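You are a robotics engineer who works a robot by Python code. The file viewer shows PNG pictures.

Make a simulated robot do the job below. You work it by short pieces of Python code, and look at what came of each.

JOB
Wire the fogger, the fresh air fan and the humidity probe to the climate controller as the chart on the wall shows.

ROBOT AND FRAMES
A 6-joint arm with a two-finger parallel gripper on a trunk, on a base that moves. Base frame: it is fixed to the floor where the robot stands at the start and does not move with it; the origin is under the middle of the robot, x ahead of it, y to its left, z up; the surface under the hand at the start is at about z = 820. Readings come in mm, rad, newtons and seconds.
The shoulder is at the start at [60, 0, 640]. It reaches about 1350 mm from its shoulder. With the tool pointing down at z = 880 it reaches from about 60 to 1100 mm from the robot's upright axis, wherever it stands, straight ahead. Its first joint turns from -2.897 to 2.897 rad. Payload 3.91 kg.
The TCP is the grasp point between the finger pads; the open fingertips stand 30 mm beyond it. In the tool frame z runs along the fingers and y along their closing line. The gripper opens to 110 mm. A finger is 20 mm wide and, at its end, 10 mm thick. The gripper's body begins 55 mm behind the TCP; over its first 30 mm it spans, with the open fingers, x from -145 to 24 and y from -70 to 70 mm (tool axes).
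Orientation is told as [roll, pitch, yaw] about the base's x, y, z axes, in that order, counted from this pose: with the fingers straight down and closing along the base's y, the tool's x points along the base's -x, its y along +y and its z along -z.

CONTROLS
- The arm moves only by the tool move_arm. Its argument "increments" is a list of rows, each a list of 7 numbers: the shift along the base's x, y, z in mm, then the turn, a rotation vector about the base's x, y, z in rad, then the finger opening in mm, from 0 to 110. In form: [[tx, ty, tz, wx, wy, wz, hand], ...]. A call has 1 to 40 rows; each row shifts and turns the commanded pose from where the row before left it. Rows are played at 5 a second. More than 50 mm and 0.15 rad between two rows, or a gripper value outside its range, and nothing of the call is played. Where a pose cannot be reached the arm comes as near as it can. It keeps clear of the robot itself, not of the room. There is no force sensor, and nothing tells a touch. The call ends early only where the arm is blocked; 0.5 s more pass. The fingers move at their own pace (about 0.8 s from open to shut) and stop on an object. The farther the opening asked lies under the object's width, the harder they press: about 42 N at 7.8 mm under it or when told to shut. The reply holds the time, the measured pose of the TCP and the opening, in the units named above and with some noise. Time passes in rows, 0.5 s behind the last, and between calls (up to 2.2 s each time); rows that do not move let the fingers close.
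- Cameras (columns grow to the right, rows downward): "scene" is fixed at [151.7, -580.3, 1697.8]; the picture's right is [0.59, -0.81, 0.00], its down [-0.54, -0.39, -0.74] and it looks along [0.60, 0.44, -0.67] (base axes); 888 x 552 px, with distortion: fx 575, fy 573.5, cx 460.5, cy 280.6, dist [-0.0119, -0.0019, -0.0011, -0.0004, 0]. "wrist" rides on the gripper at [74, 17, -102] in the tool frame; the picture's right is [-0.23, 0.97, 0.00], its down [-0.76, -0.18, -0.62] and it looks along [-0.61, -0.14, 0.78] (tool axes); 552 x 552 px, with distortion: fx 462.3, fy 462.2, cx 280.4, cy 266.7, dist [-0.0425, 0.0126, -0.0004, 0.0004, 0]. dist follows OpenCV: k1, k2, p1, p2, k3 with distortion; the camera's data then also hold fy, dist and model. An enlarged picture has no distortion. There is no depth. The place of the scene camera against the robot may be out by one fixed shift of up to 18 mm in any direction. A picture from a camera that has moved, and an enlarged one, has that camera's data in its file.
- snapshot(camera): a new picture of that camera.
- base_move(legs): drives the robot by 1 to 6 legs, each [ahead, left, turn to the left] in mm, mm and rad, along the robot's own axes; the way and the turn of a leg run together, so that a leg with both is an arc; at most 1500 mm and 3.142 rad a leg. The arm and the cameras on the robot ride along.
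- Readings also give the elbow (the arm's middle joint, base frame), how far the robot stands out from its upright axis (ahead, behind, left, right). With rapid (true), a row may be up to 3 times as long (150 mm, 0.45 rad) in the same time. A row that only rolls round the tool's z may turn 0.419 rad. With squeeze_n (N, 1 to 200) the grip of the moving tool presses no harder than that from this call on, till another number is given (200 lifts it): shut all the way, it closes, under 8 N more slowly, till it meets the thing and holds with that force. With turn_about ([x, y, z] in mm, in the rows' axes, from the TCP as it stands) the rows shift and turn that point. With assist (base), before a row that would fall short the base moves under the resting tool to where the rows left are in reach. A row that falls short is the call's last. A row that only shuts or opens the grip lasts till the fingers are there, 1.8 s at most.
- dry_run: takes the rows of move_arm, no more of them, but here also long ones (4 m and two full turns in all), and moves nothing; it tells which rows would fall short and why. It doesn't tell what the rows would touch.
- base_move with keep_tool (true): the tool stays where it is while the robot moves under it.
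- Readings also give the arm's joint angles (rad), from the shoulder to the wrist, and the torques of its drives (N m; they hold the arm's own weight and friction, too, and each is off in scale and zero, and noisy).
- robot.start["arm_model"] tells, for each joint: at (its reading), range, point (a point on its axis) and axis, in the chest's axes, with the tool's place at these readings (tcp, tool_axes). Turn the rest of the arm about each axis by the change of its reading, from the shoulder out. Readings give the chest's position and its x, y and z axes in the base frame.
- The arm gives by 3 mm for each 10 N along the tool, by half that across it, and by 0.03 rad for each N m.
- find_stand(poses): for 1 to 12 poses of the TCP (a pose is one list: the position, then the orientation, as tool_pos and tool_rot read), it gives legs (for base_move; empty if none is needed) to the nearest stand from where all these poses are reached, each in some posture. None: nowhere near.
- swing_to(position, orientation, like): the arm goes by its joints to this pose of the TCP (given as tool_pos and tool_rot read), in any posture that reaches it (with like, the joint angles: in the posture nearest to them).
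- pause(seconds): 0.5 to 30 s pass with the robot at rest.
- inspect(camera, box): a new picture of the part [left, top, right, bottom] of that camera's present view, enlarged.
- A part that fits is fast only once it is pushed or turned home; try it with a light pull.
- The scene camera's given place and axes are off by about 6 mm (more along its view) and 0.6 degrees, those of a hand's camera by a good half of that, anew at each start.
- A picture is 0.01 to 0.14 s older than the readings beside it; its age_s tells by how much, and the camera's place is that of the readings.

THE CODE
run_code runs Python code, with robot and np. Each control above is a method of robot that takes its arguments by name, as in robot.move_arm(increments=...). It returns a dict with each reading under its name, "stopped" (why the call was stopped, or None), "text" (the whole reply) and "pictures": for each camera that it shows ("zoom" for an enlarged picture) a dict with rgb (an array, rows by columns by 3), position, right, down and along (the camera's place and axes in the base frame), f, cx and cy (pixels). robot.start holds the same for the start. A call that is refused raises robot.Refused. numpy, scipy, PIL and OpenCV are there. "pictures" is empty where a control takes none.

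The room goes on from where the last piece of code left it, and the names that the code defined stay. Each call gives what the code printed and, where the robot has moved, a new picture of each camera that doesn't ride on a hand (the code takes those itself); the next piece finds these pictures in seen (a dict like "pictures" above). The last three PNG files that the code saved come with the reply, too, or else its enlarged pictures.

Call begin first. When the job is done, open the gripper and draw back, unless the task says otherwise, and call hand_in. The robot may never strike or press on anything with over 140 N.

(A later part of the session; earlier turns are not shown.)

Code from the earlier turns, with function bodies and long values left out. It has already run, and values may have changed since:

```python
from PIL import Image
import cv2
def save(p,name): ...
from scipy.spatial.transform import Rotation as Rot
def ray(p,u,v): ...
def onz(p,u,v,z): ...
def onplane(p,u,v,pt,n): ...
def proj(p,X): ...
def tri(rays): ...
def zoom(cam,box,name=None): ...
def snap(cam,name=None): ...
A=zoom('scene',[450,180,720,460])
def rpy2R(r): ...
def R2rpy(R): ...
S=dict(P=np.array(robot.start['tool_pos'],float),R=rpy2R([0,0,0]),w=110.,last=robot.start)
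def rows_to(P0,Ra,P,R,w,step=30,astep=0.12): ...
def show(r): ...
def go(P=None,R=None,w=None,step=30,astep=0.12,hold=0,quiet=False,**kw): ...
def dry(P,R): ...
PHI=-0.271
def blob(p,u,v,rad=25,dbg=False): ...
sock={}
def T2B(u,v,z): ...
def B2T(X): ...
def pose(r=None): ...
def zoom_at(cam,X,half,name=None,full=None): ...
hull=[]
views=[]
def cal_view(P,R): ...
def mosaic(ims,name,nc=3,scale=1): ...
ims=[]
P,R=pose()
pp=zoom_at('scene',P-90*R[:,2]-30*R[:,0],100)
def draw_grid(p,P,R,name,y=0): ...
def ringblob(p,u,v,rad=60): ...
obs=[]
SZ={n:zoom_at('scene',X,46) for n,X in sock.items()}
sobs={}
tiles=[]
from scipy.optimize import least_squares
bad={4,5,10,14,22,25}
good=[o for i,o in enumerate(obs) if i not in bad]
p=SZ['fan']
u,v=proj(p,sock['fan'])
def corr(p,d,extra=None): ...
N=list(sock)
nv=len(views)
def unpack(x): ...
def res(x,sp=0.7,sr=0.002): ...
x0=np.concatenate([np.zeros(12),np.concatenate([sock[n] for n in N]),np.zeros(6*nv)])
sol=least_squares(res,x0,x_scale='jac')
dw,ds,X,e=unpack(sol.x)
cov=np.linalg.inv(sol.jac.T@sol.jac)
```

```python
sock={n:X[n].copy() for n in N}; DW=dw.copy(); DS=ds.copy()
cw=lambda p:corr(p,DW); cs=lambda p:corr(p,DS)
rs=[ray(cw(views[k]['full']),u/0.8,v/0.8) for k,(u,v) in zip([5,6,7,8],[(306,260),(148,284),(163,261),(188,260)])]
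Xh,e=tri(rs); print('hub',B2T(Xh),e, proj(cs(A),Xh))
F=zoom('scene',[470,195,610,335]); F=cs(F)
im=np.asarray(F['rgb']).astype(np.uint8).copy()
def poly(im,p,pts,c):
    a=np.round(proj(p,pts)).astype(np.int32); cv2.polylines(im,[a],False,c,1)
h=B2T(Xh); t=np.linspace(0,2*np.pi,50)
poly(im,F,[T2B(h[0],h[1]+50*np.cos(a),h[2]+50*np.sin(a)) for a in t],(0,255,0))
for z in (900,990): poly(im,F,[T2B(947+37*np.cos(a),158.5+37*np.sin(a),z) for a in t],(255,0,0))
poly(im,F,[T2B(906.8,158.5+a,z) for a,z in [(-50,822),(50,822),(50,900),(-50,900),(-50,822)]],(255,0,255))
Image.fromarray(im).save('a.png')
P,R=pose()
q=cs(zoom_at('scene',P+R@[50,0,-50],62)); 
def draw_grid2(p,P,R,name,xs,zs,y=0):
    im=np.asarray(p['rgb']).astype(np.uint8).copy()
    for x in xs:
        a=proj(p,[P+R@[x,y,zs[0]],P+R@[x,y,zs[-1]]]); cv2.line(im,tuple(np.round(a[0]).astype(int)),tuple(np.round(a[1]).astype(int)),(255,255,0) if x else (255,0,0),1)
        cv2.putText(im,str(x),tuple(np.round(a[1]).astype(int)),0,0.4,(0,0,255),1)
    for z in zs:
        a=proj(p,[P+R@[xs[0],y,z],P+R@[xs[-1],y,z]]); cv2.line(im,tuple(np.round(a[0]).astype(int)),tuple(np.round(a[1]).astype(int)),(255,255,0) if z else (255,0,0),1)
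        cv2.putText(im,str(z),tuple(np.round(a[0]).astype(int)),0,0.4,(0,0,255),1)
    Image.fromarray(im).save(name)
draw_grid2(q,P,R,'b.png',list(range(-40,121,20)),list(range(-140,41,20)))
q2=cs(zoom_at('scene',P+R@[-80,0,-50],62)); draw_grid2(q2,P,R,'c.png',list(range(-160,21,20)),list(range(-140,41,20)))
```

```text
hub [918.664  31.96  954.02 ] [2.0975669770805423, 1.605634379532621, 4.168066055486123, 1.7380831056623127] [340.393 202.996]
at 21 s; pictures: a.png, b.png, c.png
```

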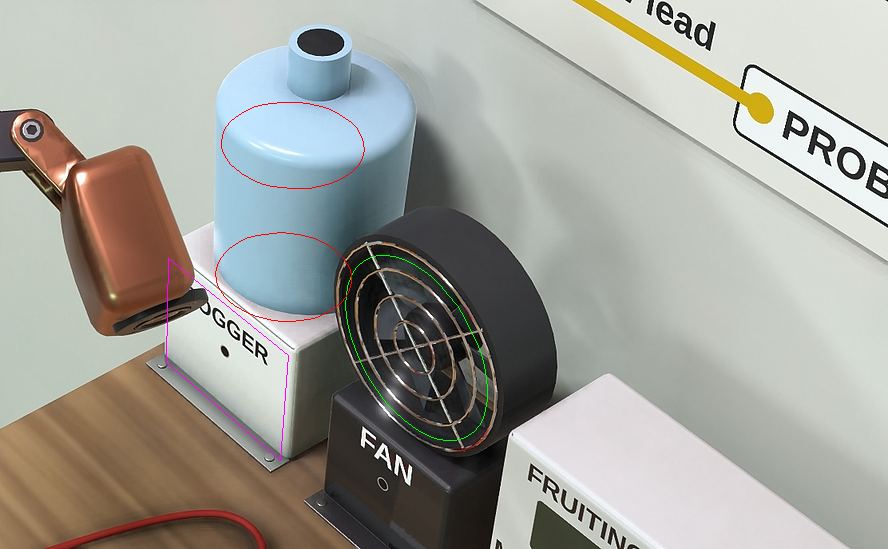

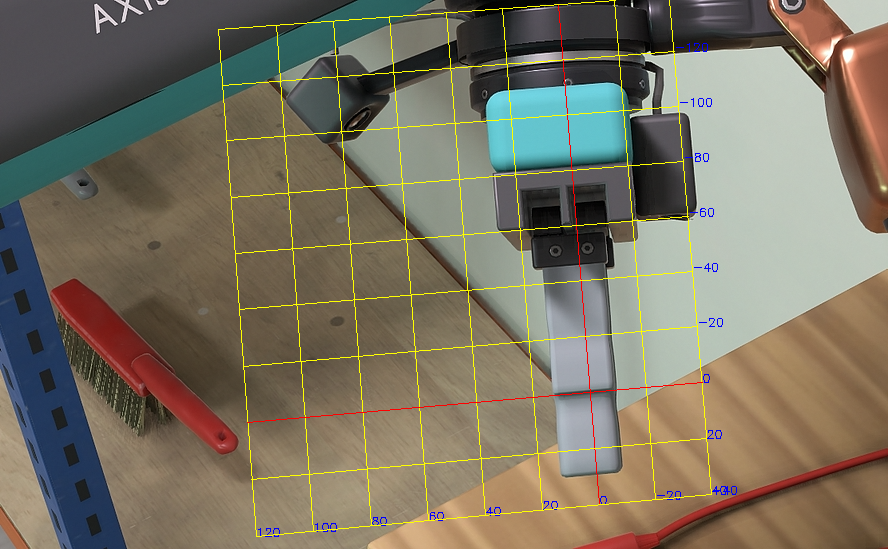

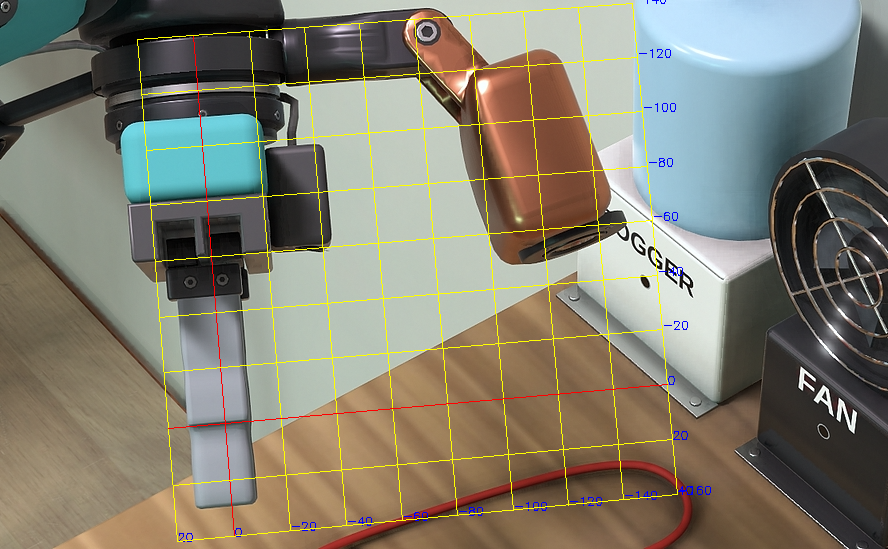

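```python
go([620,-250,1030],rpy2R([0,0,-0.6]),w=110)
pv=[]
bc=np.array([712,-318,828.])
for off,pit,yaw in [(190,0,-0.0),(190,0.25,-1.0),(190,-0.35,-1.9)]:
    R=rpy2R([0,pit,yaw]); al=R@np.array([-0.61,-0.14,0.78]); 
    P=bc-al*(off+35)-R@np.array([74,17,-102.])
    print(P)
    go(P,R,hold=2)
    full=snap('wrist'); pv.append(dict(P=pose()[0],R=pose()[1],p=cw(zoom_at('wrist',bc,90,full=full))))
mosaic([v['p']['rgb'] for v in pv],'a.png',3)
```

```text
t 23.3 pos [ 618.  -249.4 1028.6] rot [-0.001  0.001 -0.603] w 109.9 stop None err [-2.   0.6 -1.4]
[ 648.75 -303.5   901.5 ]
t 25.0 pos [ 646.9 -301.4  898.9] rot [0.002 0.005 0.005] w 109.9 stop None err [-1.85  2.1  -2.6 ]
[ 700.915 -273.899  914.863]
t 27.7 pos [ 699.5 -272.4  913.7] rot [-0.002  0.254 -1.001] w 109.9 stop None err [-1.415  1.499 -1.163]
[ 753.078 -242.613  875.356]
t 29.9 pos [ 750.8 -241.4  875.1] rot [ 0.002 -0.349 -1.899] w 109.9 stop None err [-2.278  1.213 -0.256]
at 30 s; pictures: scene, a.png
```

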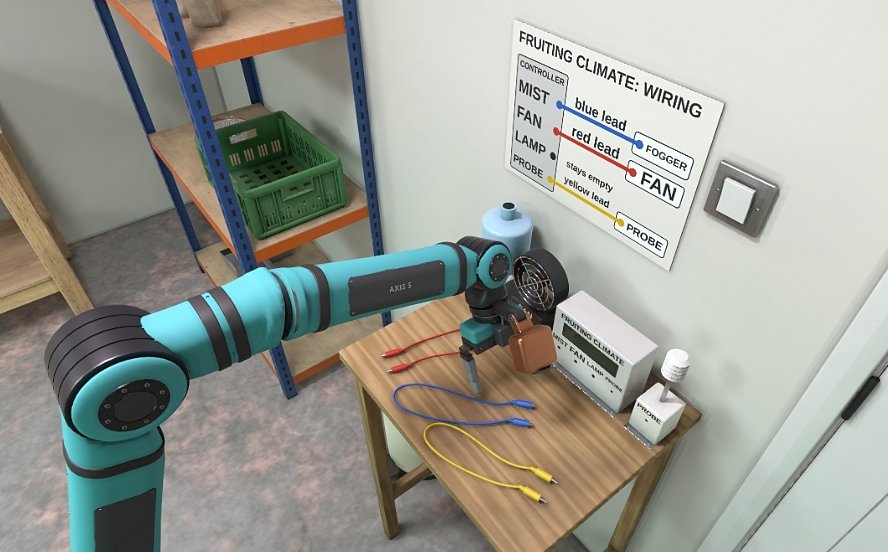

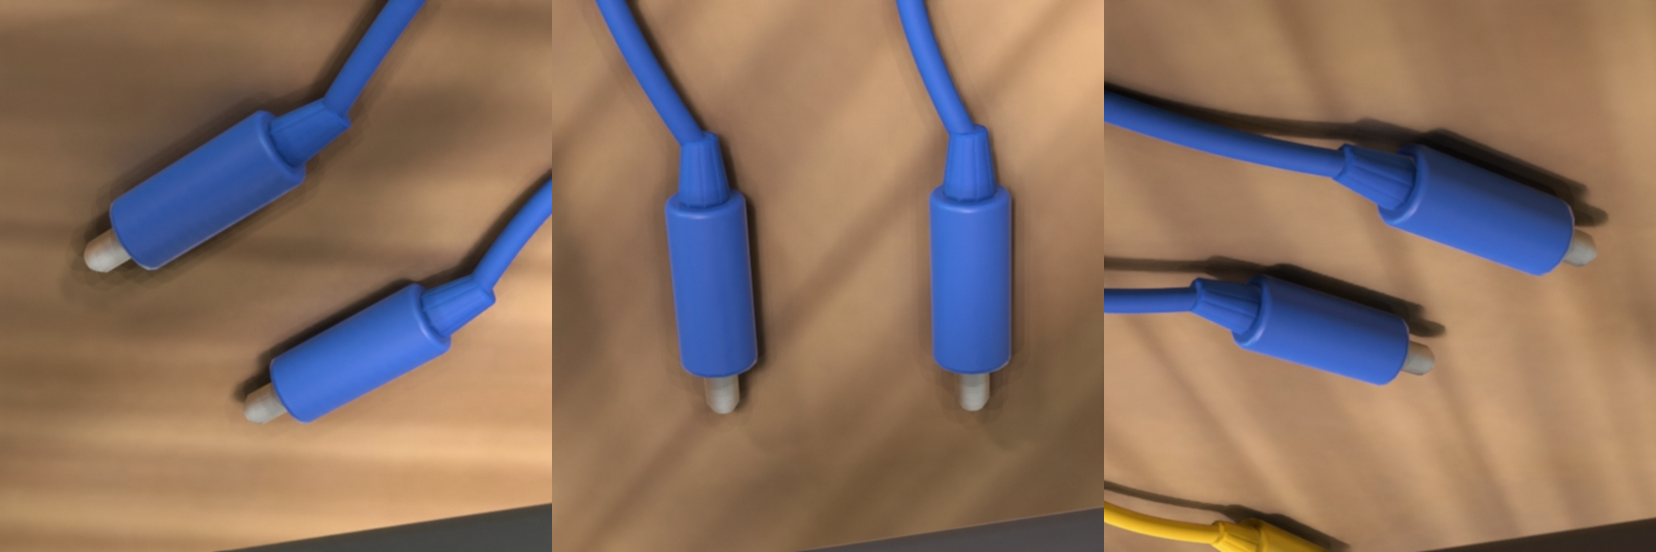

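```python
def colscore(p,col):
    a=np.asarray(p['rgb']).astype(float); r,g,b=a[...,0],a[...,1],a[...,2]; s=r+g+b+20
    if col=='b': return (b-r)/s-0.08
    if col=='r': return (r-g)/s-0.25
    if col=='y': return (g-b)/s-0.22
def contour_pts(p,col):
    m=(cv2.GaussianBlur(colscore(p,col),(0,0),0.8)>0).astype(np.uint8)
    m=cv2.morphologyEx(m,cv2.MORPH_OPEN,np.ones((3,3),np.uint8))
    m2=cv2.resize(cv2.GaussianBlur(m.astype(np.float32),(0,0),0.8),None,fx=3,fy=3,interpolation=cv2.INTER_LINEAR)>0.5
    cs_,_=cv2.findContours(m2.astype(np.uint8),cv2.RETR_EXTERNAL,cv2.CHAIN_APPROX_NONE)
    pts=np.concatenate([c[:,0] for c in cs_ if len(c)>60]).astype(float); pts=(pts-1)/3
    H,Wd=m.shape
    return pts[(pts[:,0]>2)&(pts[:,1]>2)&(pts[:,0]<Wd-3)&(pts[:,1]<H-3)]
def rays_of(p,pts):
    x=(pts[:,0]-p['cx'])/p['f'];y=(pts[:,1]-p['cy'])/p['f']
    d=np.array(p['along'])+x[:,None]*np.array(p['right'])+y[:,None]*np.array(p['down'])
    return np.array(p['position']),d/np.linalg.norm(d,axis=1)[:,None]
def axis(yaw,pit): return np.array([np.cos(yaw)*np.cos(pit),np.sin(yaw)*np.cos(pit),np.sin(pit)])
def sdf(s,q,sh):
    L,r,Lb,r1,r2=sh[:5]; rho=1.0
    a=np.abs(s+L/2)-(L/2-rho); b=q-(r-rho)
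    d1=np.hypot(np.maximum(a,0),np.maximum(b,0))+np.minimum(np.maximum(a,b),0)-rho
    a=np.abs(s+L+Lb/2)-Lb/2; b=q-(r1+(r2-r1)*np.clip((-s-L)/Lb,0,1))
    d2=np.hypot(np.maximum(a,0),np.maximum(b,0))+np.minimum(np.maximum(a,b),0)
    return np.minimum(d1,d2)
TS=np.linspace(-34,34,171)
def sil(o,d,F,a,sh):
    t0=d@(F-a*20-o)
    X=o-F+d[:,None,:]*(t0[:,None]+TS)[...,None]
    s=X@a; q=np.sqrt(np.maximum((X*X).sum(-1)-s*s,0))
    D=sdf(s,q,sh); i=D.argmin(1); k=np.arange(len(d))
    return D[k,i],s[k,i]
def fit_plug(pics,col,F,yaw,pit=0,sh=None,free_shape=False,zfix=None,gates=(4,2,1),masks=None):
    sh=np.array(sh,float); x=np.array([*F,yaw,pit]+(list(sh) if free_shape else []))
    C=[contour_pts(p,col) for p in pics]
    if masks: C=[c[m(c)] if m else c for c,m in zip(C,masks)]
    for gate in gates:
        RR=[]
        s_=x[5:] if free_shape else sh
        for p,c in zip(pics,C):
            c0=proj(p,x[:3]-20*axis(x[3],x[4])); sc=p['f']/np.linalg.norm(x[:3]-p['position'])
            c=c[np.linalg.norm(c-c0,axis=1)<32*sc]; c=c[::max(1,len(c)//400)]
            o,d=rays_of(p,c); D,s=sil(o,d,x[:3],axis(x[3],x[4]),s_)
            k=(np.abs(D)<gate)&(s>-s_[0]-s_[2]+1.0); RR.append((o,d[k]))
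        def f(x):
            s_=x[5:] if free_shape else sh
            r=[sil(o,d,x[:3],axis(x[3],x[4]),s_)[0] for o,d in RR]
            if zfix is not None: r.append([(x[2]-zfix)*10,x[4]*300])
            if free_shape: r.append([(x[7]-sh[2])*3])
            return np.concatenate(r)
        so=least_squares(f,x,loss='soft_l1',f_scale=0.15,x_scale=[1,1,1,.03,.03]+([1]*5 if free_shape else []),diff_step=None,max_nfev=30); x=so.x
    return x,float(np.median(np.abs(so.fun))),[len(d) for o,d in RR]
def overlay(p,F,a,sh,pin=(9.5,2.75),im=None,c=(0,255,0)):
    im=np.asarray(p['rgb']).astype(np.uint8).copy() if im is None else im
    e1=np.cross(a,[0,0,1.]);e1/=np.linalg.norm(e1);e2=np.cross(a,e1); t=np.linspace(0,2*np.pi,40)
    L,r,Lb,r1,r2=sh[:5]
    for s,q in [(-0.5,r-0.1),(-L+0.5,r-0.1),(-L-Lb,r2),(pin[0]-1.5,pin[1]),(pin[0],pin[1]*0.4)]:
        pts=proj(p,F+a*s+q*(np.outer(np.cos(t),e1)+np.outer(np.sin(t),e2)))
        cv2.polylines(im,[np.round(pts*16).astype(np.int32)],True,c,1,cv2.LINE_AA,4)
    return im
pics=[v['p'] for v in pv]
t1,e=tri([ray(pics[0],250,412),ray(pics[1],974-552,402),ray(pics[2],1592-1104,254)]);print(t1,e)
t2,e=tri([ray(pics[0],90,258),ray(pics[1],724-552,405),ray(pics[2],1431-1104,361)]);print(t2,e)
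import time
plug={}
for n,t in (('b1',t1),('b2',t2)):
    t0=time.time()
    x,m,k=fit_plug(pics,'b',t-9.5*axis(-1.16,0),-1.16,0,[30,6.5,11,4.3,3],free_shape=True); print(n,x,m,k,time.time()-t0); plug[n]=x
    print('pin',(t-x[:3])@axis(x[3],x[4]))
ims=[]
for p in pics:
    im=None
    for n in plug: x=plug[n]; im=overlay(p,x[:3],axis(x[3],x[4]),x[5:],im=im)
    ims.append(im)
mosaic(ims,'a.png',3)
```

```text
[ 739.846 -331.288  829.036] [0.07389691109824842, 0.09871259131773673, 0.049477992271326085]
[ 702.346 -347.474  828.443] [0.04953539002903335, 0.14071493576423805, 0.15611264617317047]
b1 [ 736.37  -323.789  828.892   -1.167    0.001   28.441    6.081   11.
    4.153    2.651] 0.08298715645344501 [285, 328, 214] 4.960165500640869
pin 8.261145635360068
b2 [ 699.02  -339.53   829.001   -1.171    0.003   28.441    6.096   11.
    4.068    2.637] 0.07814642663639582 [253, 323, 199] 4.445123195648193
pin 8.609849772768417
at 30 s; pictures: a.png
```

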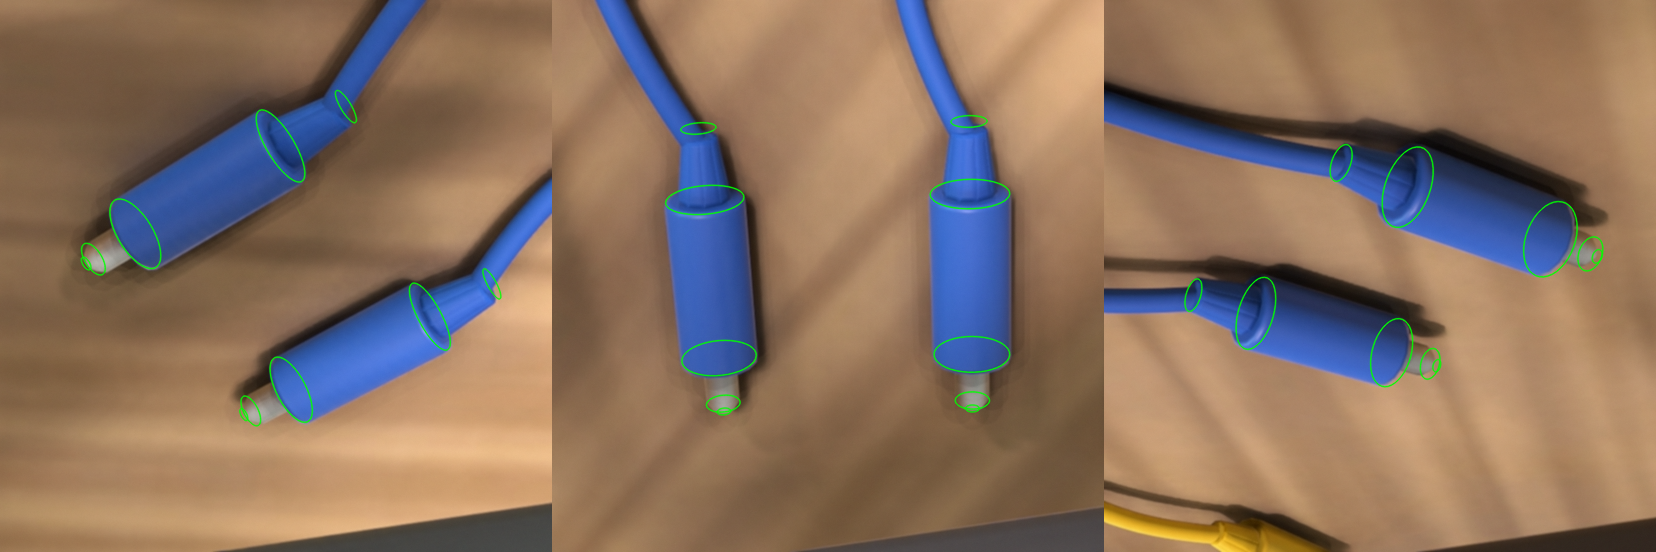

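```python
SH=dict(b=np.array([28.4,6.08,10,4.1,2.75]),r=np.array([28.4,6.08,10,4.1,2.75]))
TH=0.94
GT=np.array([6.85,0,25.65])
def grasp_pose(F,yaw,back=20,dz=0,th=None,gt=None):
    th=TH if th is None else th; gt=GT if gt is None else gt
    R=rpy2R([0,-th,yaw]); G=np.array(F)-back*axis(yaw,0)+[0,0,dz]
    return G-R@gt,R
go(S['P']+[0,0,60])
x=plug['b1']; P,R=grasp_pose(x[:3],x[3],dz=70); print(dry(P,R))
go(P,R,w=30)
P,R=grasp_pose(x[:3],x[3],dz=25); r=go(P,R,hold=2); print(r['text'])
full=snap('wrist'); Wz=cw(zoom('wrist',[150,60,410,320]))
im=overlay(Wz,x[:3],axis(x[3],x[4]),SH['b'])
def draw_fingers(im,p,P,R,w):
    for sgn in (-1,1):
        pts=[P+R@[xx,sgn*w/2,zz] for xx,zz in [(10,0),(10,30),(-10,30),(-10,0)]]
        cv2.polylines(im,[np.round(proj(p,pts)*16).astype(np.int32)],False,(255,0,0),1,cv2.LINE_AA,4)
    return im
Pm,Rm=pose(); Image.fromarray(draw_fingers(im,Wz,Pm,Rm,r['width'])).save('a.png')
q=cs(zoom_at('scene',Pm+[0,0,-10],50)); im=overlay(q,x[:3],axis(x[3],x[4]),SH['b']); Image.fromarray(draw_fingers(im,q,Pm,Rm,r['width'])).save('b.png')
```

```text
t 30.8 pos [ 752.  -241.3  934. ] rot [ 0.001 -0.349 -1.897] w 109.9 stop None err [-1.078  1.313 -1.356]
every row is in reach
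t 33.0 pos [ 720.4 -289.1  917.9] rot [-0.009 -0.94  -1.157] w 29.7 stop None err [-1.57   0.961 -1.652]
t 33.8 pos [ 720.6 -289.8  873.8] rot [-0.007 -0.942 -1.161] w 29.7 stop None err [-1.37   0.261 -0.752]
time: 33.8
tool_pos: [720.6, -289.8, 873.8]
tool_rot: [-0.007, -0.942, -1.161]
width: 29.7
joint angles: [0.227, 0.105, 0.0, 1.976, -1.166, 0.789, 1.7]
joint torques: [-0.69, -26.03, -0.62, -28.54, -0.68, 0.21, -0.05]
elbow: [163.9, -23.9, 1223.1]
joints allow a turn about the tool's z of: [1.222, -4.712]
robot x, y, heading: [0.2, -0.9, -0.003]
stands out: [761.0, 305.0, 305.0, 339.0]
chest position: [62.4, -0.9, 638.9]
chest axes: [[1.0, 0.0, -0.0034], [0.0, 1.0, 0.0007], [0.0034, -0.0007, 1.0]]
at 34 s; pictures: scene, a.png, b.png
```

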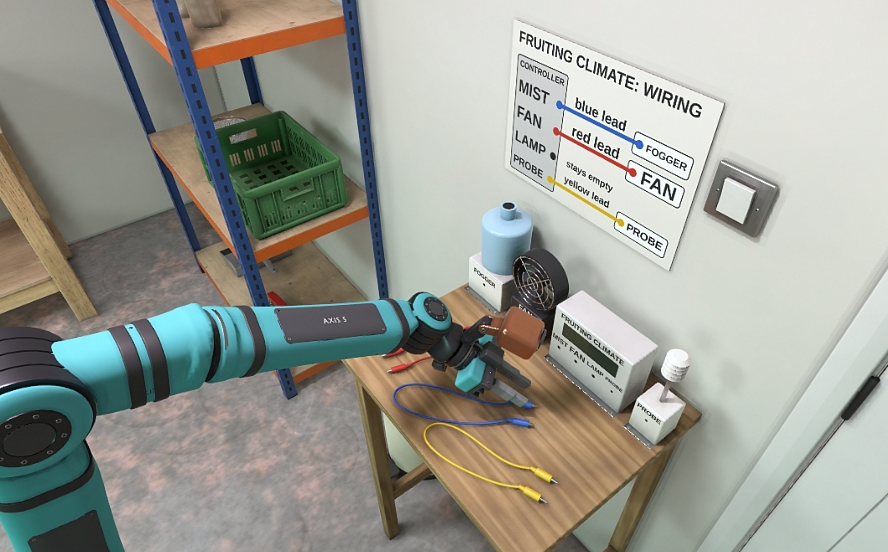

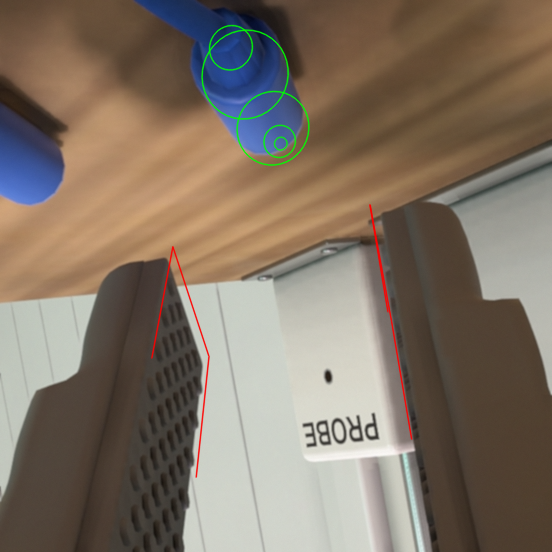

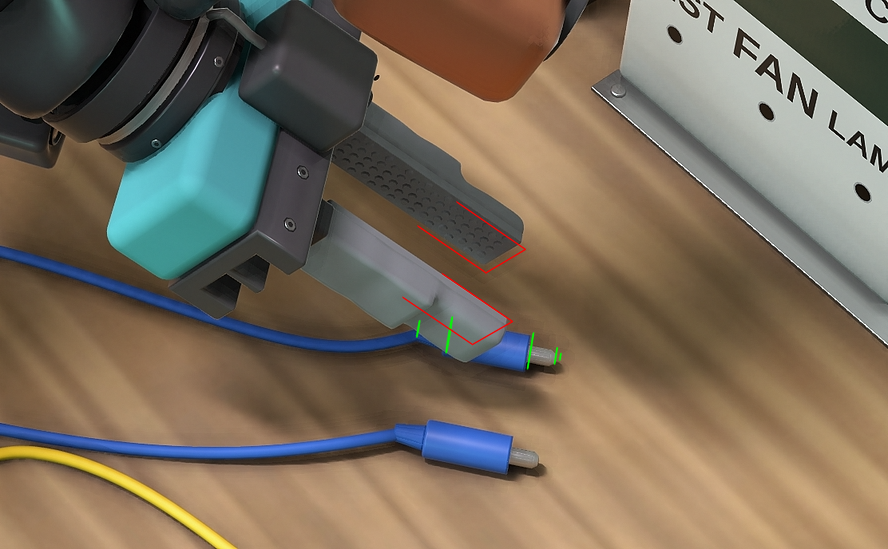

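```python
def status(r=None):
    r=r or S['last']; print('err',np.array(r['tool_pos'])-S['P'],'rot',Rot.from_matrix(rpy2R(r['tool_rot'])@S['R'].T).as_rotvec()*1000,'w',r['width'],'tq',np.array(r['joint torques']))
for dz in (-12,-6,-2,-1,-1,-1):
    go(S['P']+[0,0,dz],hold=1,quiet=True); status()
Pm,Rm=pose()
Wz=cw(zoom('wrist',[200,110,380,290]))
im=overlay(Wz,x[:3],axis(x[3],x[4]),SH['b'])
Image.fromarray(draw_fingers(im,Wz,Pm,Rm,S['last']['width'])).save('a.png')
q=cs(zoom_at('scene',Pm+[0,0,-10],46)); Image.fromarray(draw_fingers(np.asarray(q['rgb']).astype(np.uint8).copy(),q,Pm,Rm,r['width'])).save('b.png')
print('corner z',(Pm+Rm@[10,0,30]))
```

```text
err [-0.07   0.361 -1.052] rot [-0.247  3.106  1.249] w 29.7 tq [ -0.52 -26.85  -0.3  -28.71  -0.76   0.26  -0.05]
err [ 0.13   0.661 -0.952] rot [-0.247  3.106  1.249] w 29.7 tq [ -0.87 -27.09  -0.55 -28.94  -0.66   0.41  -0.08]
err [ 0.83   0.061 -0.252] rot [-0.247  3.106  1.249] w 29.7 tq [ -0.77 -26.41  -0.51 -28.12  -0.76   0.27  -0.05]
err [-0.57   0.761 -0.252] rot [-0.247  3.106  1.249] w 29.7 tq [  0.29 -27.32  -0.52 -28.08  -0.78   0.28  -0.03]
err [-1.47   1.661  0.048] rot [-0.247  3.106  1.249] w 29.7 tq [ -0.72 -26.7   -0.49 -28.91  -0.78   0.39  -0.02]
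err [-2.47   1.561 -0.552] rot [-0.247  3.106  1.249] w 29.7 tq [ -0.28 -26.59  -0.54 -28.06  -0.77   0.27  -0.03]
corner z [ 726.638 -305.354  825.213]
at 38 s; pictures: scene, a.png, b.png
```

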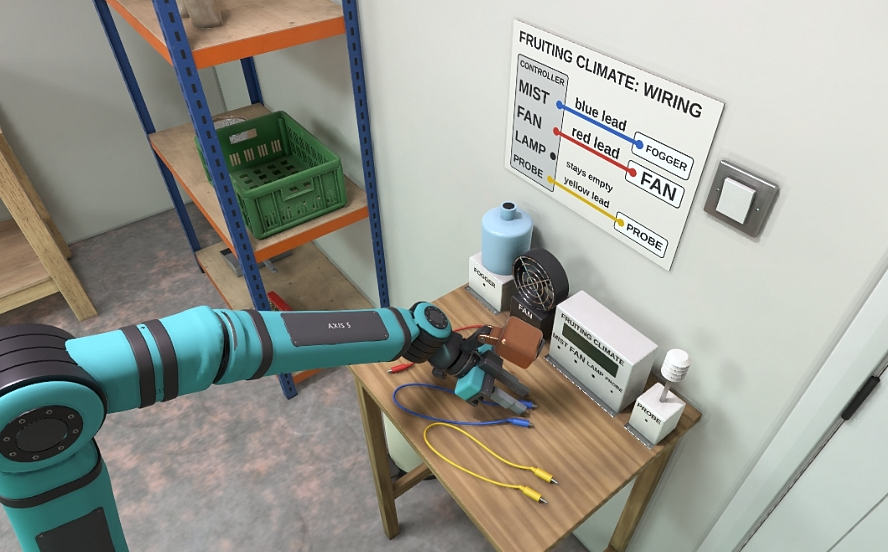

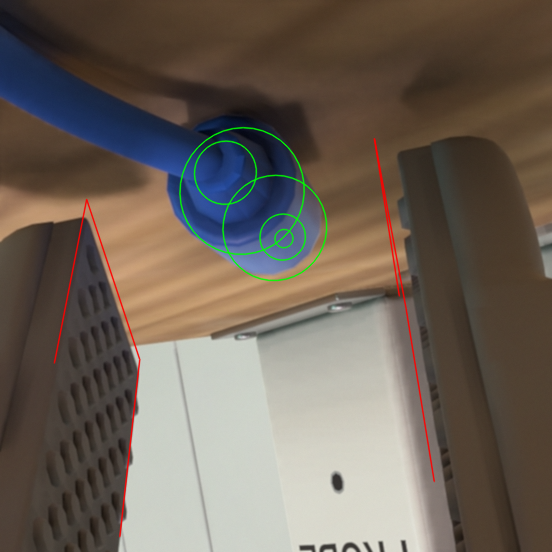

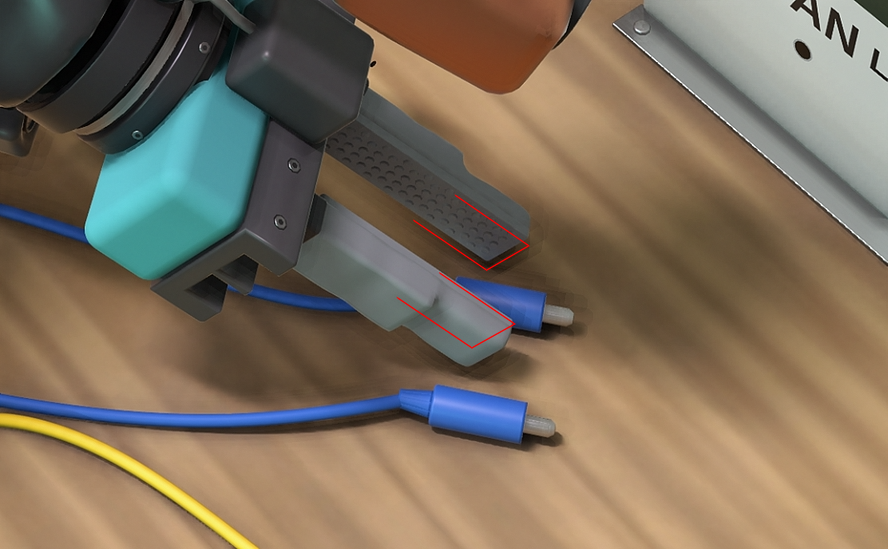

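```python
ims=[]
for dz in (0,-1,-1,-1,-1):
    go(S['P']+[0,0,dz],hold=2,quiet=True); status()
    Pm,Rm=pose(); Wz=cw(zoom('wrist',[200,110,380,290]))
    ims.append(overlay(Wz,x[:3],axis(x[3],x[4]),SH['b']))
    print('corner',(Pm+Rm@[10,0,30]),S['last']['chest position'],S['last']['joint angles'])
mosaic(ims,'a.png',3)
q=cs(zoom_at('scene',Pm+[0,0,-10],46,'b.png'))
```

```text
err [-2.47   1.561 -0.652] rot [-0.247  3.106  1.249] w 29.7 tq [ -0.34 -26.88  -0.59 -28.47  -0.71   0.35  -0.06]
corner [ 726.638 -305.354  825.113] [62.4, -0.9, 638.9] [0.227, 0.122, 0.0, 2.002, -1.204, 0.773, 1.756]
err [-0.67   1.861 -0.352] rot [-0.247  3.106  1.249] w 29.7 tq [  0.12 -27.35  -0.55 -27.95  -0.76   0.29  -0.03]
corner [ 728.438 -305.054  824.413] [62.4, -0.9, 638.9] [0.225, 0.124, 0.0, 2.002, -1.206, 0.773, 1.758]
err [-0.27   0.461 -1.452] rot [-0.247  3.106  1.249] w 29.7 tq [  0.09 -27.42  -0.62 -28.13  -0.78   0.3   -0.02]
corner [ 728.838 -306.454  822.313] [62.4, -0.9, 638.9] [0.227, 0.124, 0.0, 2.004, -1.208, 0.771, 1.759]
err [-0.87   0.261 -2.052] rot [-0.247  3.106  1.249] w 29.7 tq [ -0.47 -27.08  -0.49 -27.99  -0.73   0.33  -0.04]
corner [ 728.238 -306.654  820.713] [62.4, -0.9, 638.9] [0.227, 0.126, 0.0, 2.004, -1.21, 0.77, 1.763]
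err [-0.47  -0.439  0.048] rot [-0.247  3.106  1.249] w 29.7 tq [ -0.66 -27.08  -0.65 -28.22  -0.65   0.38  -0.09]
corner [ 728.638 -307.354  821.813] [62.4, -0.9, 638.9] [0.225, 0.126, 0.0, 2.005, -1.211, 0.771, 1.765]
at 41 s; pictures: scene, a.png, b.png
```

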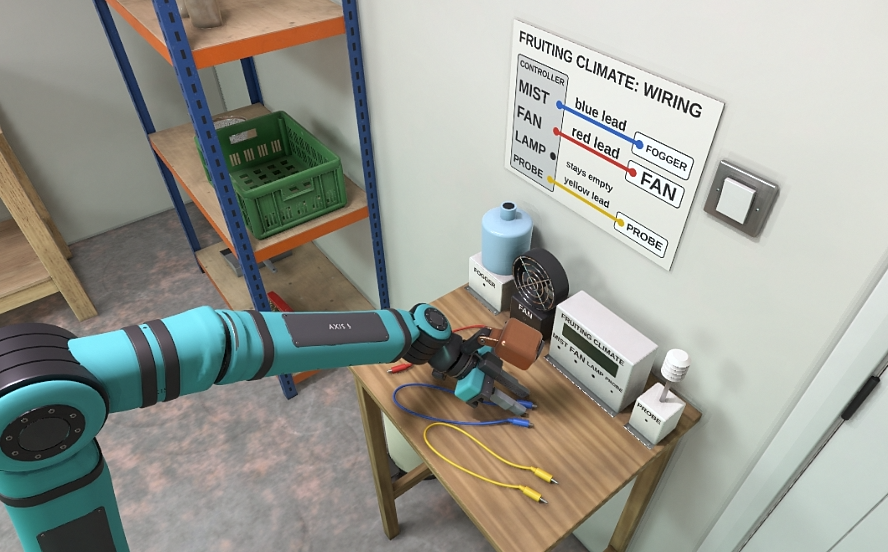

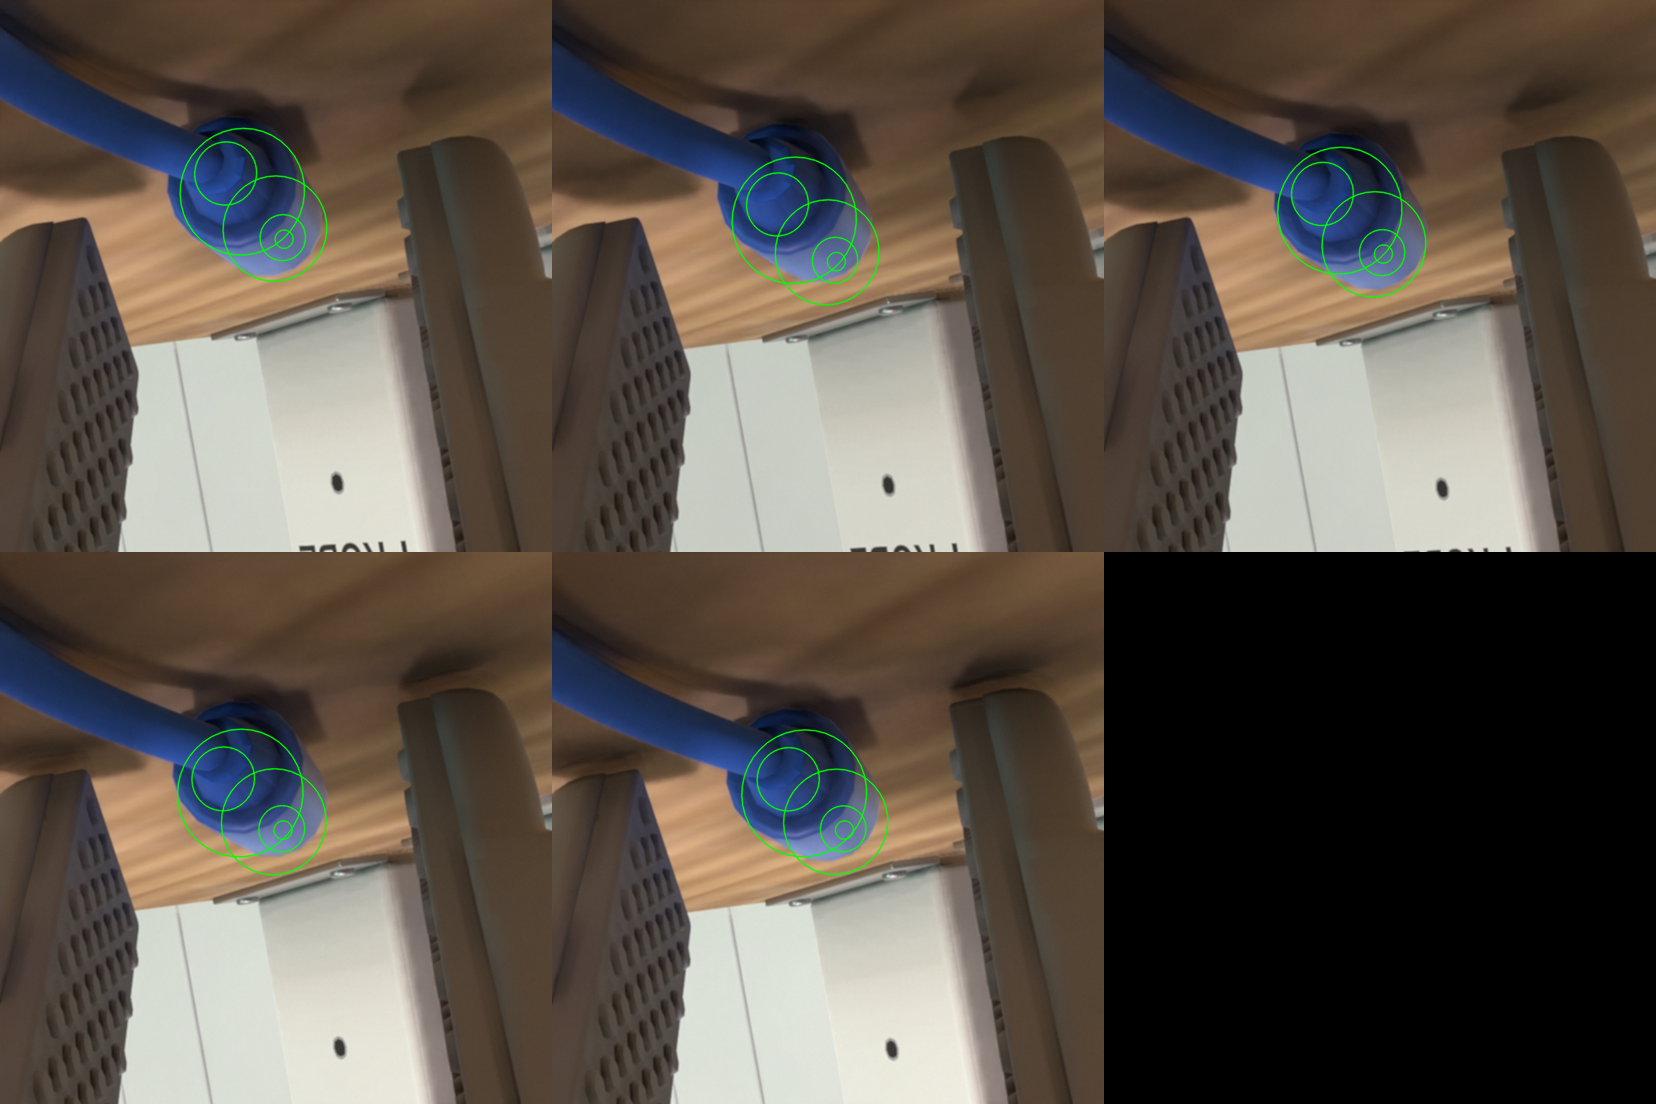

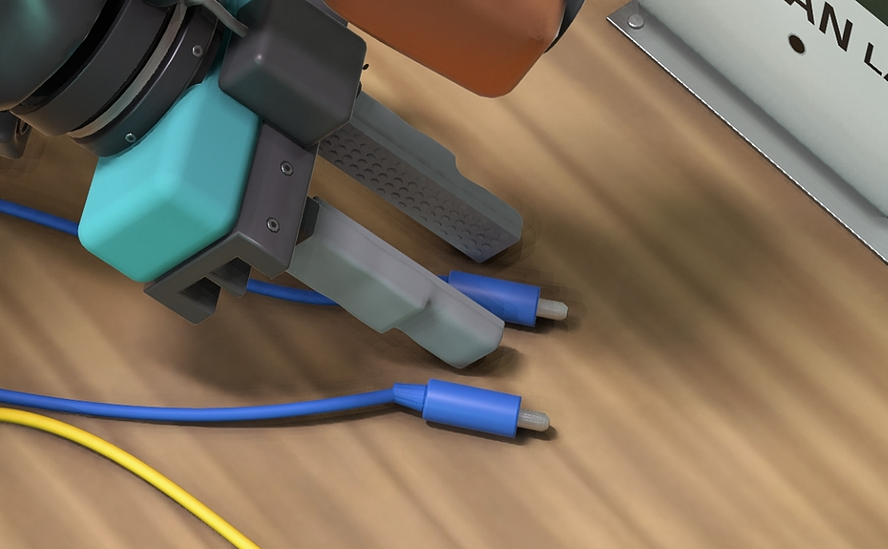

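```python
GRASP1=dict(P=S['P'].copy(),R=S['R'].copy(),x=x.copy())
print('cmd corner',S['P']+S['R']@[10,0,30])
go(w=16,quiet=True); r=go(w=0,hold=2); status()
ims=[zoom('wrist',[200,110,380,290])['rgb']]
go(S['P']+[0,0,15],step=8,hold=1); status()
ims.append(zoom('wrist',[200,110,380,290])['rgb'])
go(S['P']+[0,0,25],step=10,hold=1); status()
ims.append(zoom('wrist',[200,110,380,290])['rgb'])
mosaic(ims,'a.png',3)
q=cs(zoom_at('scene',S['P']+[0,0,-10],46,'b.png'))
```

```text
cmd corner [ 729.167 -306.917  821.783]
t 42.9 pos [ 721.4 -288.8  846.3] rot [-0.008 -0.936 -1.158] w 10.4 stop None err [-0.57   1.261 -1.252]
err [-0.57   1.261 -1.252] rot [1.794 5.93  2.834] w 10.4 tq [ -0.4  -26.98  -0.58 -28.2   -0.73   0.33  -0.05]
t 43.9 pos [ 720.1 -288.4  860. ] rot [-0.008 -0.936 -1.158] w 10.4 stop None err [-1.87   1.661 -2.552]
err [-1.87   1.661 -2.552] rot [1.794 5.93  2.834] w 10.4 tq [ -0.05 -26.76  -0.62 -28.45  -0.74   0.24  -0.07]
t 44.9 pos [ 720.7 -288.8  886.3] rot [-0.009 -0.936 -1.158] w 10.4 stop None err [-1.27   1.261 -1.252]
err [-1.27   1.261 -1.252] rot [1.559 6.473 2.027] w 10.4 tq [ -0.69 -26.58  -0.59 -29.7   -0.79   0.31  -0.04]
at 45 s; pictures: scene, a.png, b.png
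```

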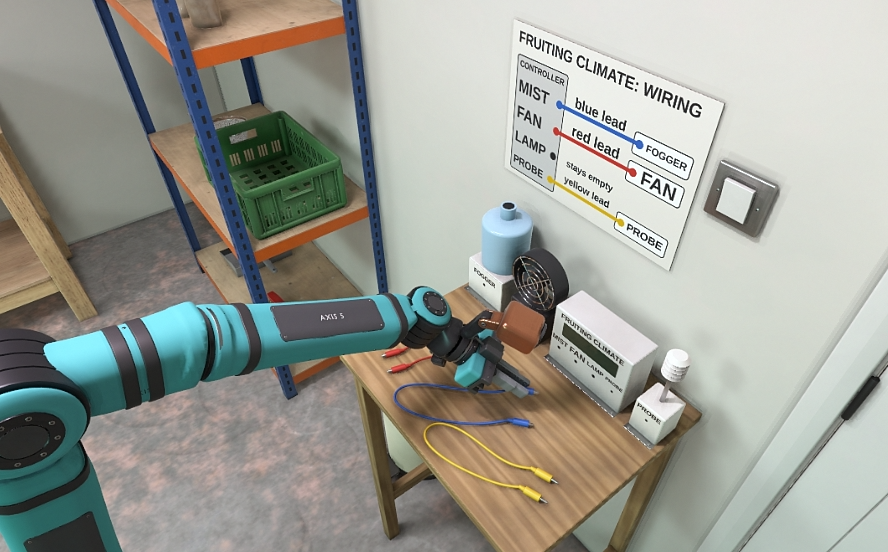

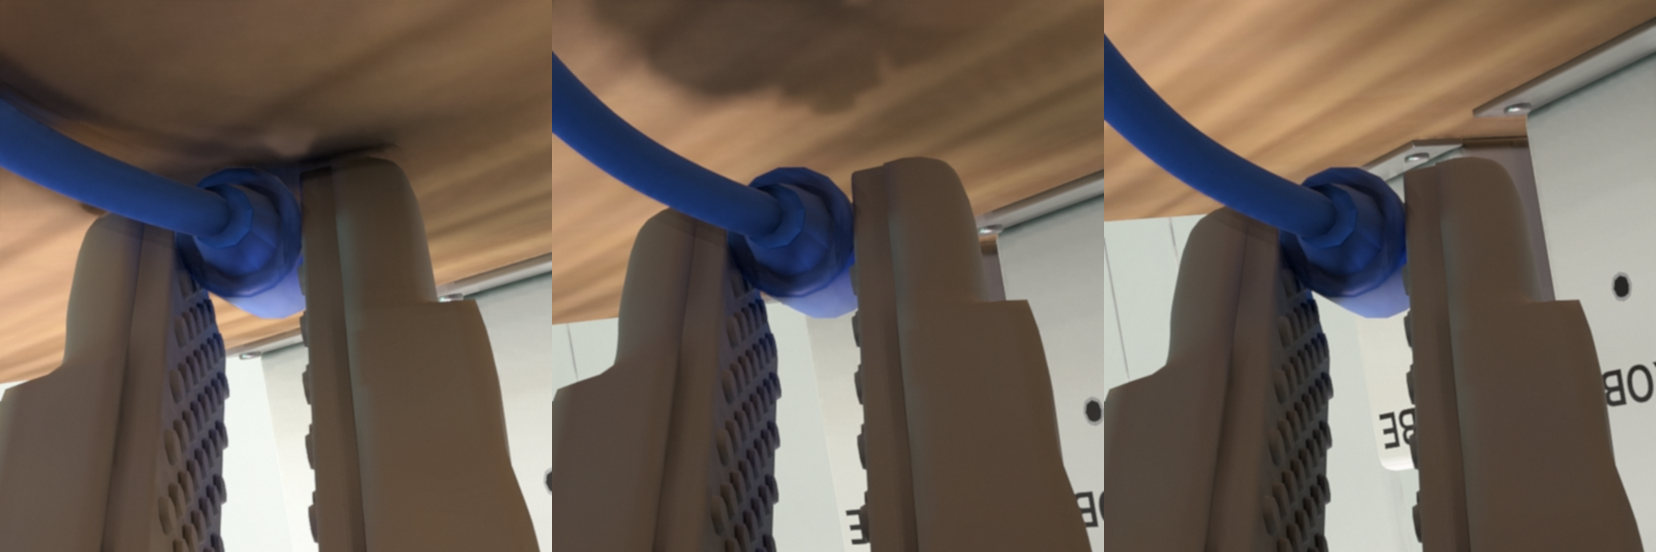

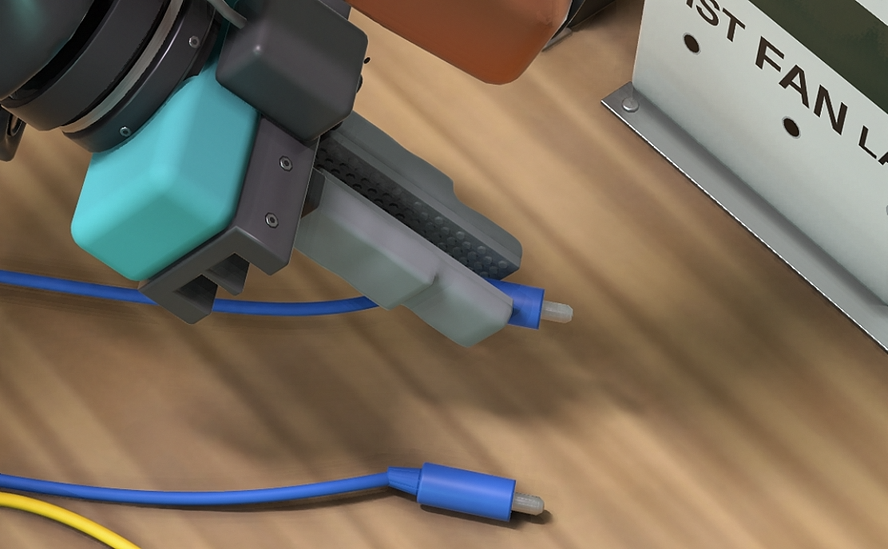

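```python
AT=np.array([-np.cos(TH),0,np.sin(TH)]); FT=GT+20*AT
RI=rpy2R([0,-TH,PHI])
def goF(u,v,z,R=None,**kw):
    R=S['R'] if R is None else R
    return go(T2B(u,v,z)-R@FT,R,**kw)
goF(800,20,890,rpy2R([0,-TH,-0.6]),step=15)
goF(850,158.5,870,RI,step=15,hold=2); status()
snap('wrist','a.png')
q=cs(zoom('scene',[340,230,620,480],'b.png'))
```

```text
t 47.3 pos [ 745.3 -173.2  908.1] rot [-0.007 -0.941 -0.597] w 10.4 stop None err [-0.589  0.978 -2.56 ]
t 50.0 pos [825.  -63.  889.2] rot [ 0.001 -0.943 -0.27 ] w 10.6 stop None err [-1.072  2.008 -1.46 ]
err [-1.072  2.008 -1.46 ] rot [-0.234 -3.048  1.808] w 10.6 tq [ -0.09 -26.25  -0.41 -29.86  -0.12  -0.42  -0.08]
at 50 s; pictures: scene, a.png, b.png
```

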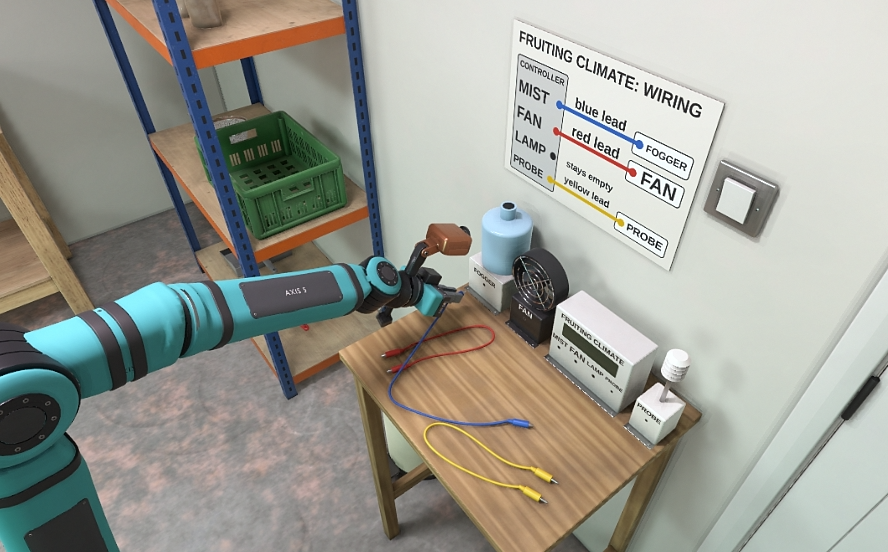

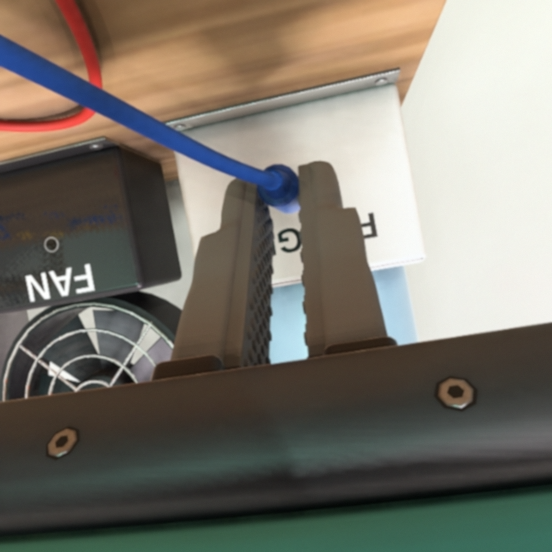

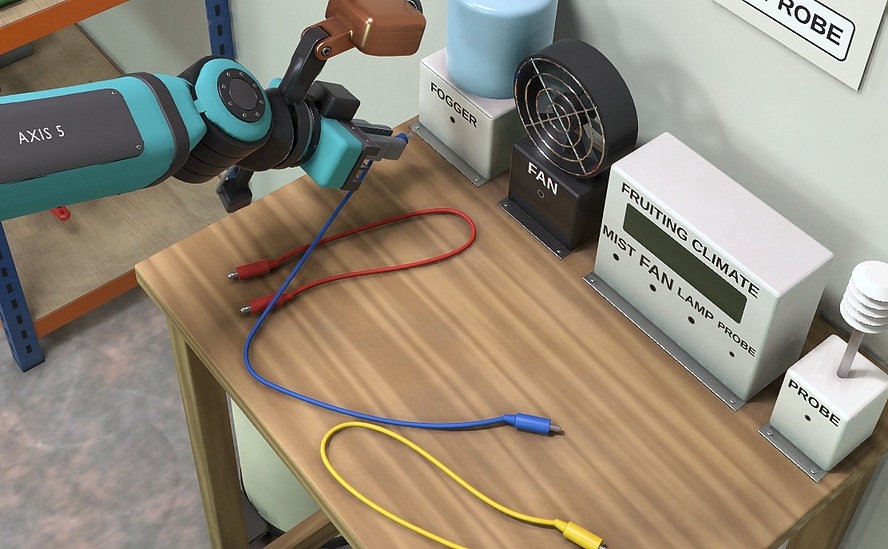

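```python
Ms=[];ps=[]
for vw in views:
    p=vw['full']; M=np.stack([p['right'],p['down'],p['along']],1)
    Ms.append(vw['R'].T@M); ps.append(vw['R'].T@(p['position']-vw['P']))
    print(ps[-1],[np.round(z['position']-p['position'],1) for z in vw['zs'].values()][:2])
Mt=Rot.from_matrix(np.array(Ms)).mean().as_matrix(); print(Mt, (Rot.from_matrix(np.array(Ms))*Rot.from_matrix(Mt).inv()).as_rotvec()*1000)
goF(885,160,856,step=10)
goF(893,160,854,step=5,hold=2); status()
Wz=zoom('wrist',[232,150,332,250],'a.png')
q=cs(zoom_at('scene',sock['fog'],46,'b.png'))
```

```text
[  72.728   17.403 -101.437] [array([0., 0., 0.]), array([0., 0., 0.])]
[  73.357   18.219 -101.054] [array([0., 0., 0.]), array([0., 0., 0.])]
[  72.882   18.398 -101.669] [array([0., 0., 0.]), array([0., 0., 0.])]
[  74.902   18.873 -101.773] [array([0., 0., 0.]), array([0., 0., 0.])]
[  73.833   18.563 -102.003] [array([0., 0., 0.]), array([0., 0., 0.])]
[  75.389   17.931 -101.613] [array([0., 0., 0.]), array([0., 0., 0.])]
[  73.181   20.883 -100.685] [array([0., 0., 0.]), array([0., 0., 0.])]
[  73.08    19.693 -100.485] [array([0., 0., 0.]), array([0., 0., 0.])]
[  73.798   17.916 -101.016] [array([0., 0., 0.]), array([0., 0., 0.])]
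[[-0.227 -0.762 -0.607]
 [ 0.974 -0.178 -0.141]
 [-0.    -0.623  0.782]] [[-1.787  0.047 -1.132]
 [ 0.337  1.145  0.077]
 [-1.477  1.173 -0.293]
 [ 0.487 -0.752  1.373]
 [ 1.448  0.826 -0.86 ]
 [ 0.127  0.758  1.132]
 [ 1.136 -2.189 -0.794]
 [ 1.194 -0.643  0.535]
 [-1.465 -0.365 -0.039]]
t 51.2 pos [861.2 -71.1 875.3] rot [ 0.001 -0.943 -0.27 ] w 10.3 stop None err [ 1.003  1.832 -1.36 ]
t 52.2 pos [868.2 -73.6 874.9] rot [ 0.001 -0.943 -0.271] w 10.3 stop None err [0.295 1.474 0.24 ]
err [0.295 1.474 0.24 ] rot [-0.236 -3.048  0.808] w 10.3 tq [ -0.2  -29.66  -0.64 -30.27  -0.23  -0.55  -0.02]
at 53 s; pictures: scene, a.png, b.png
```

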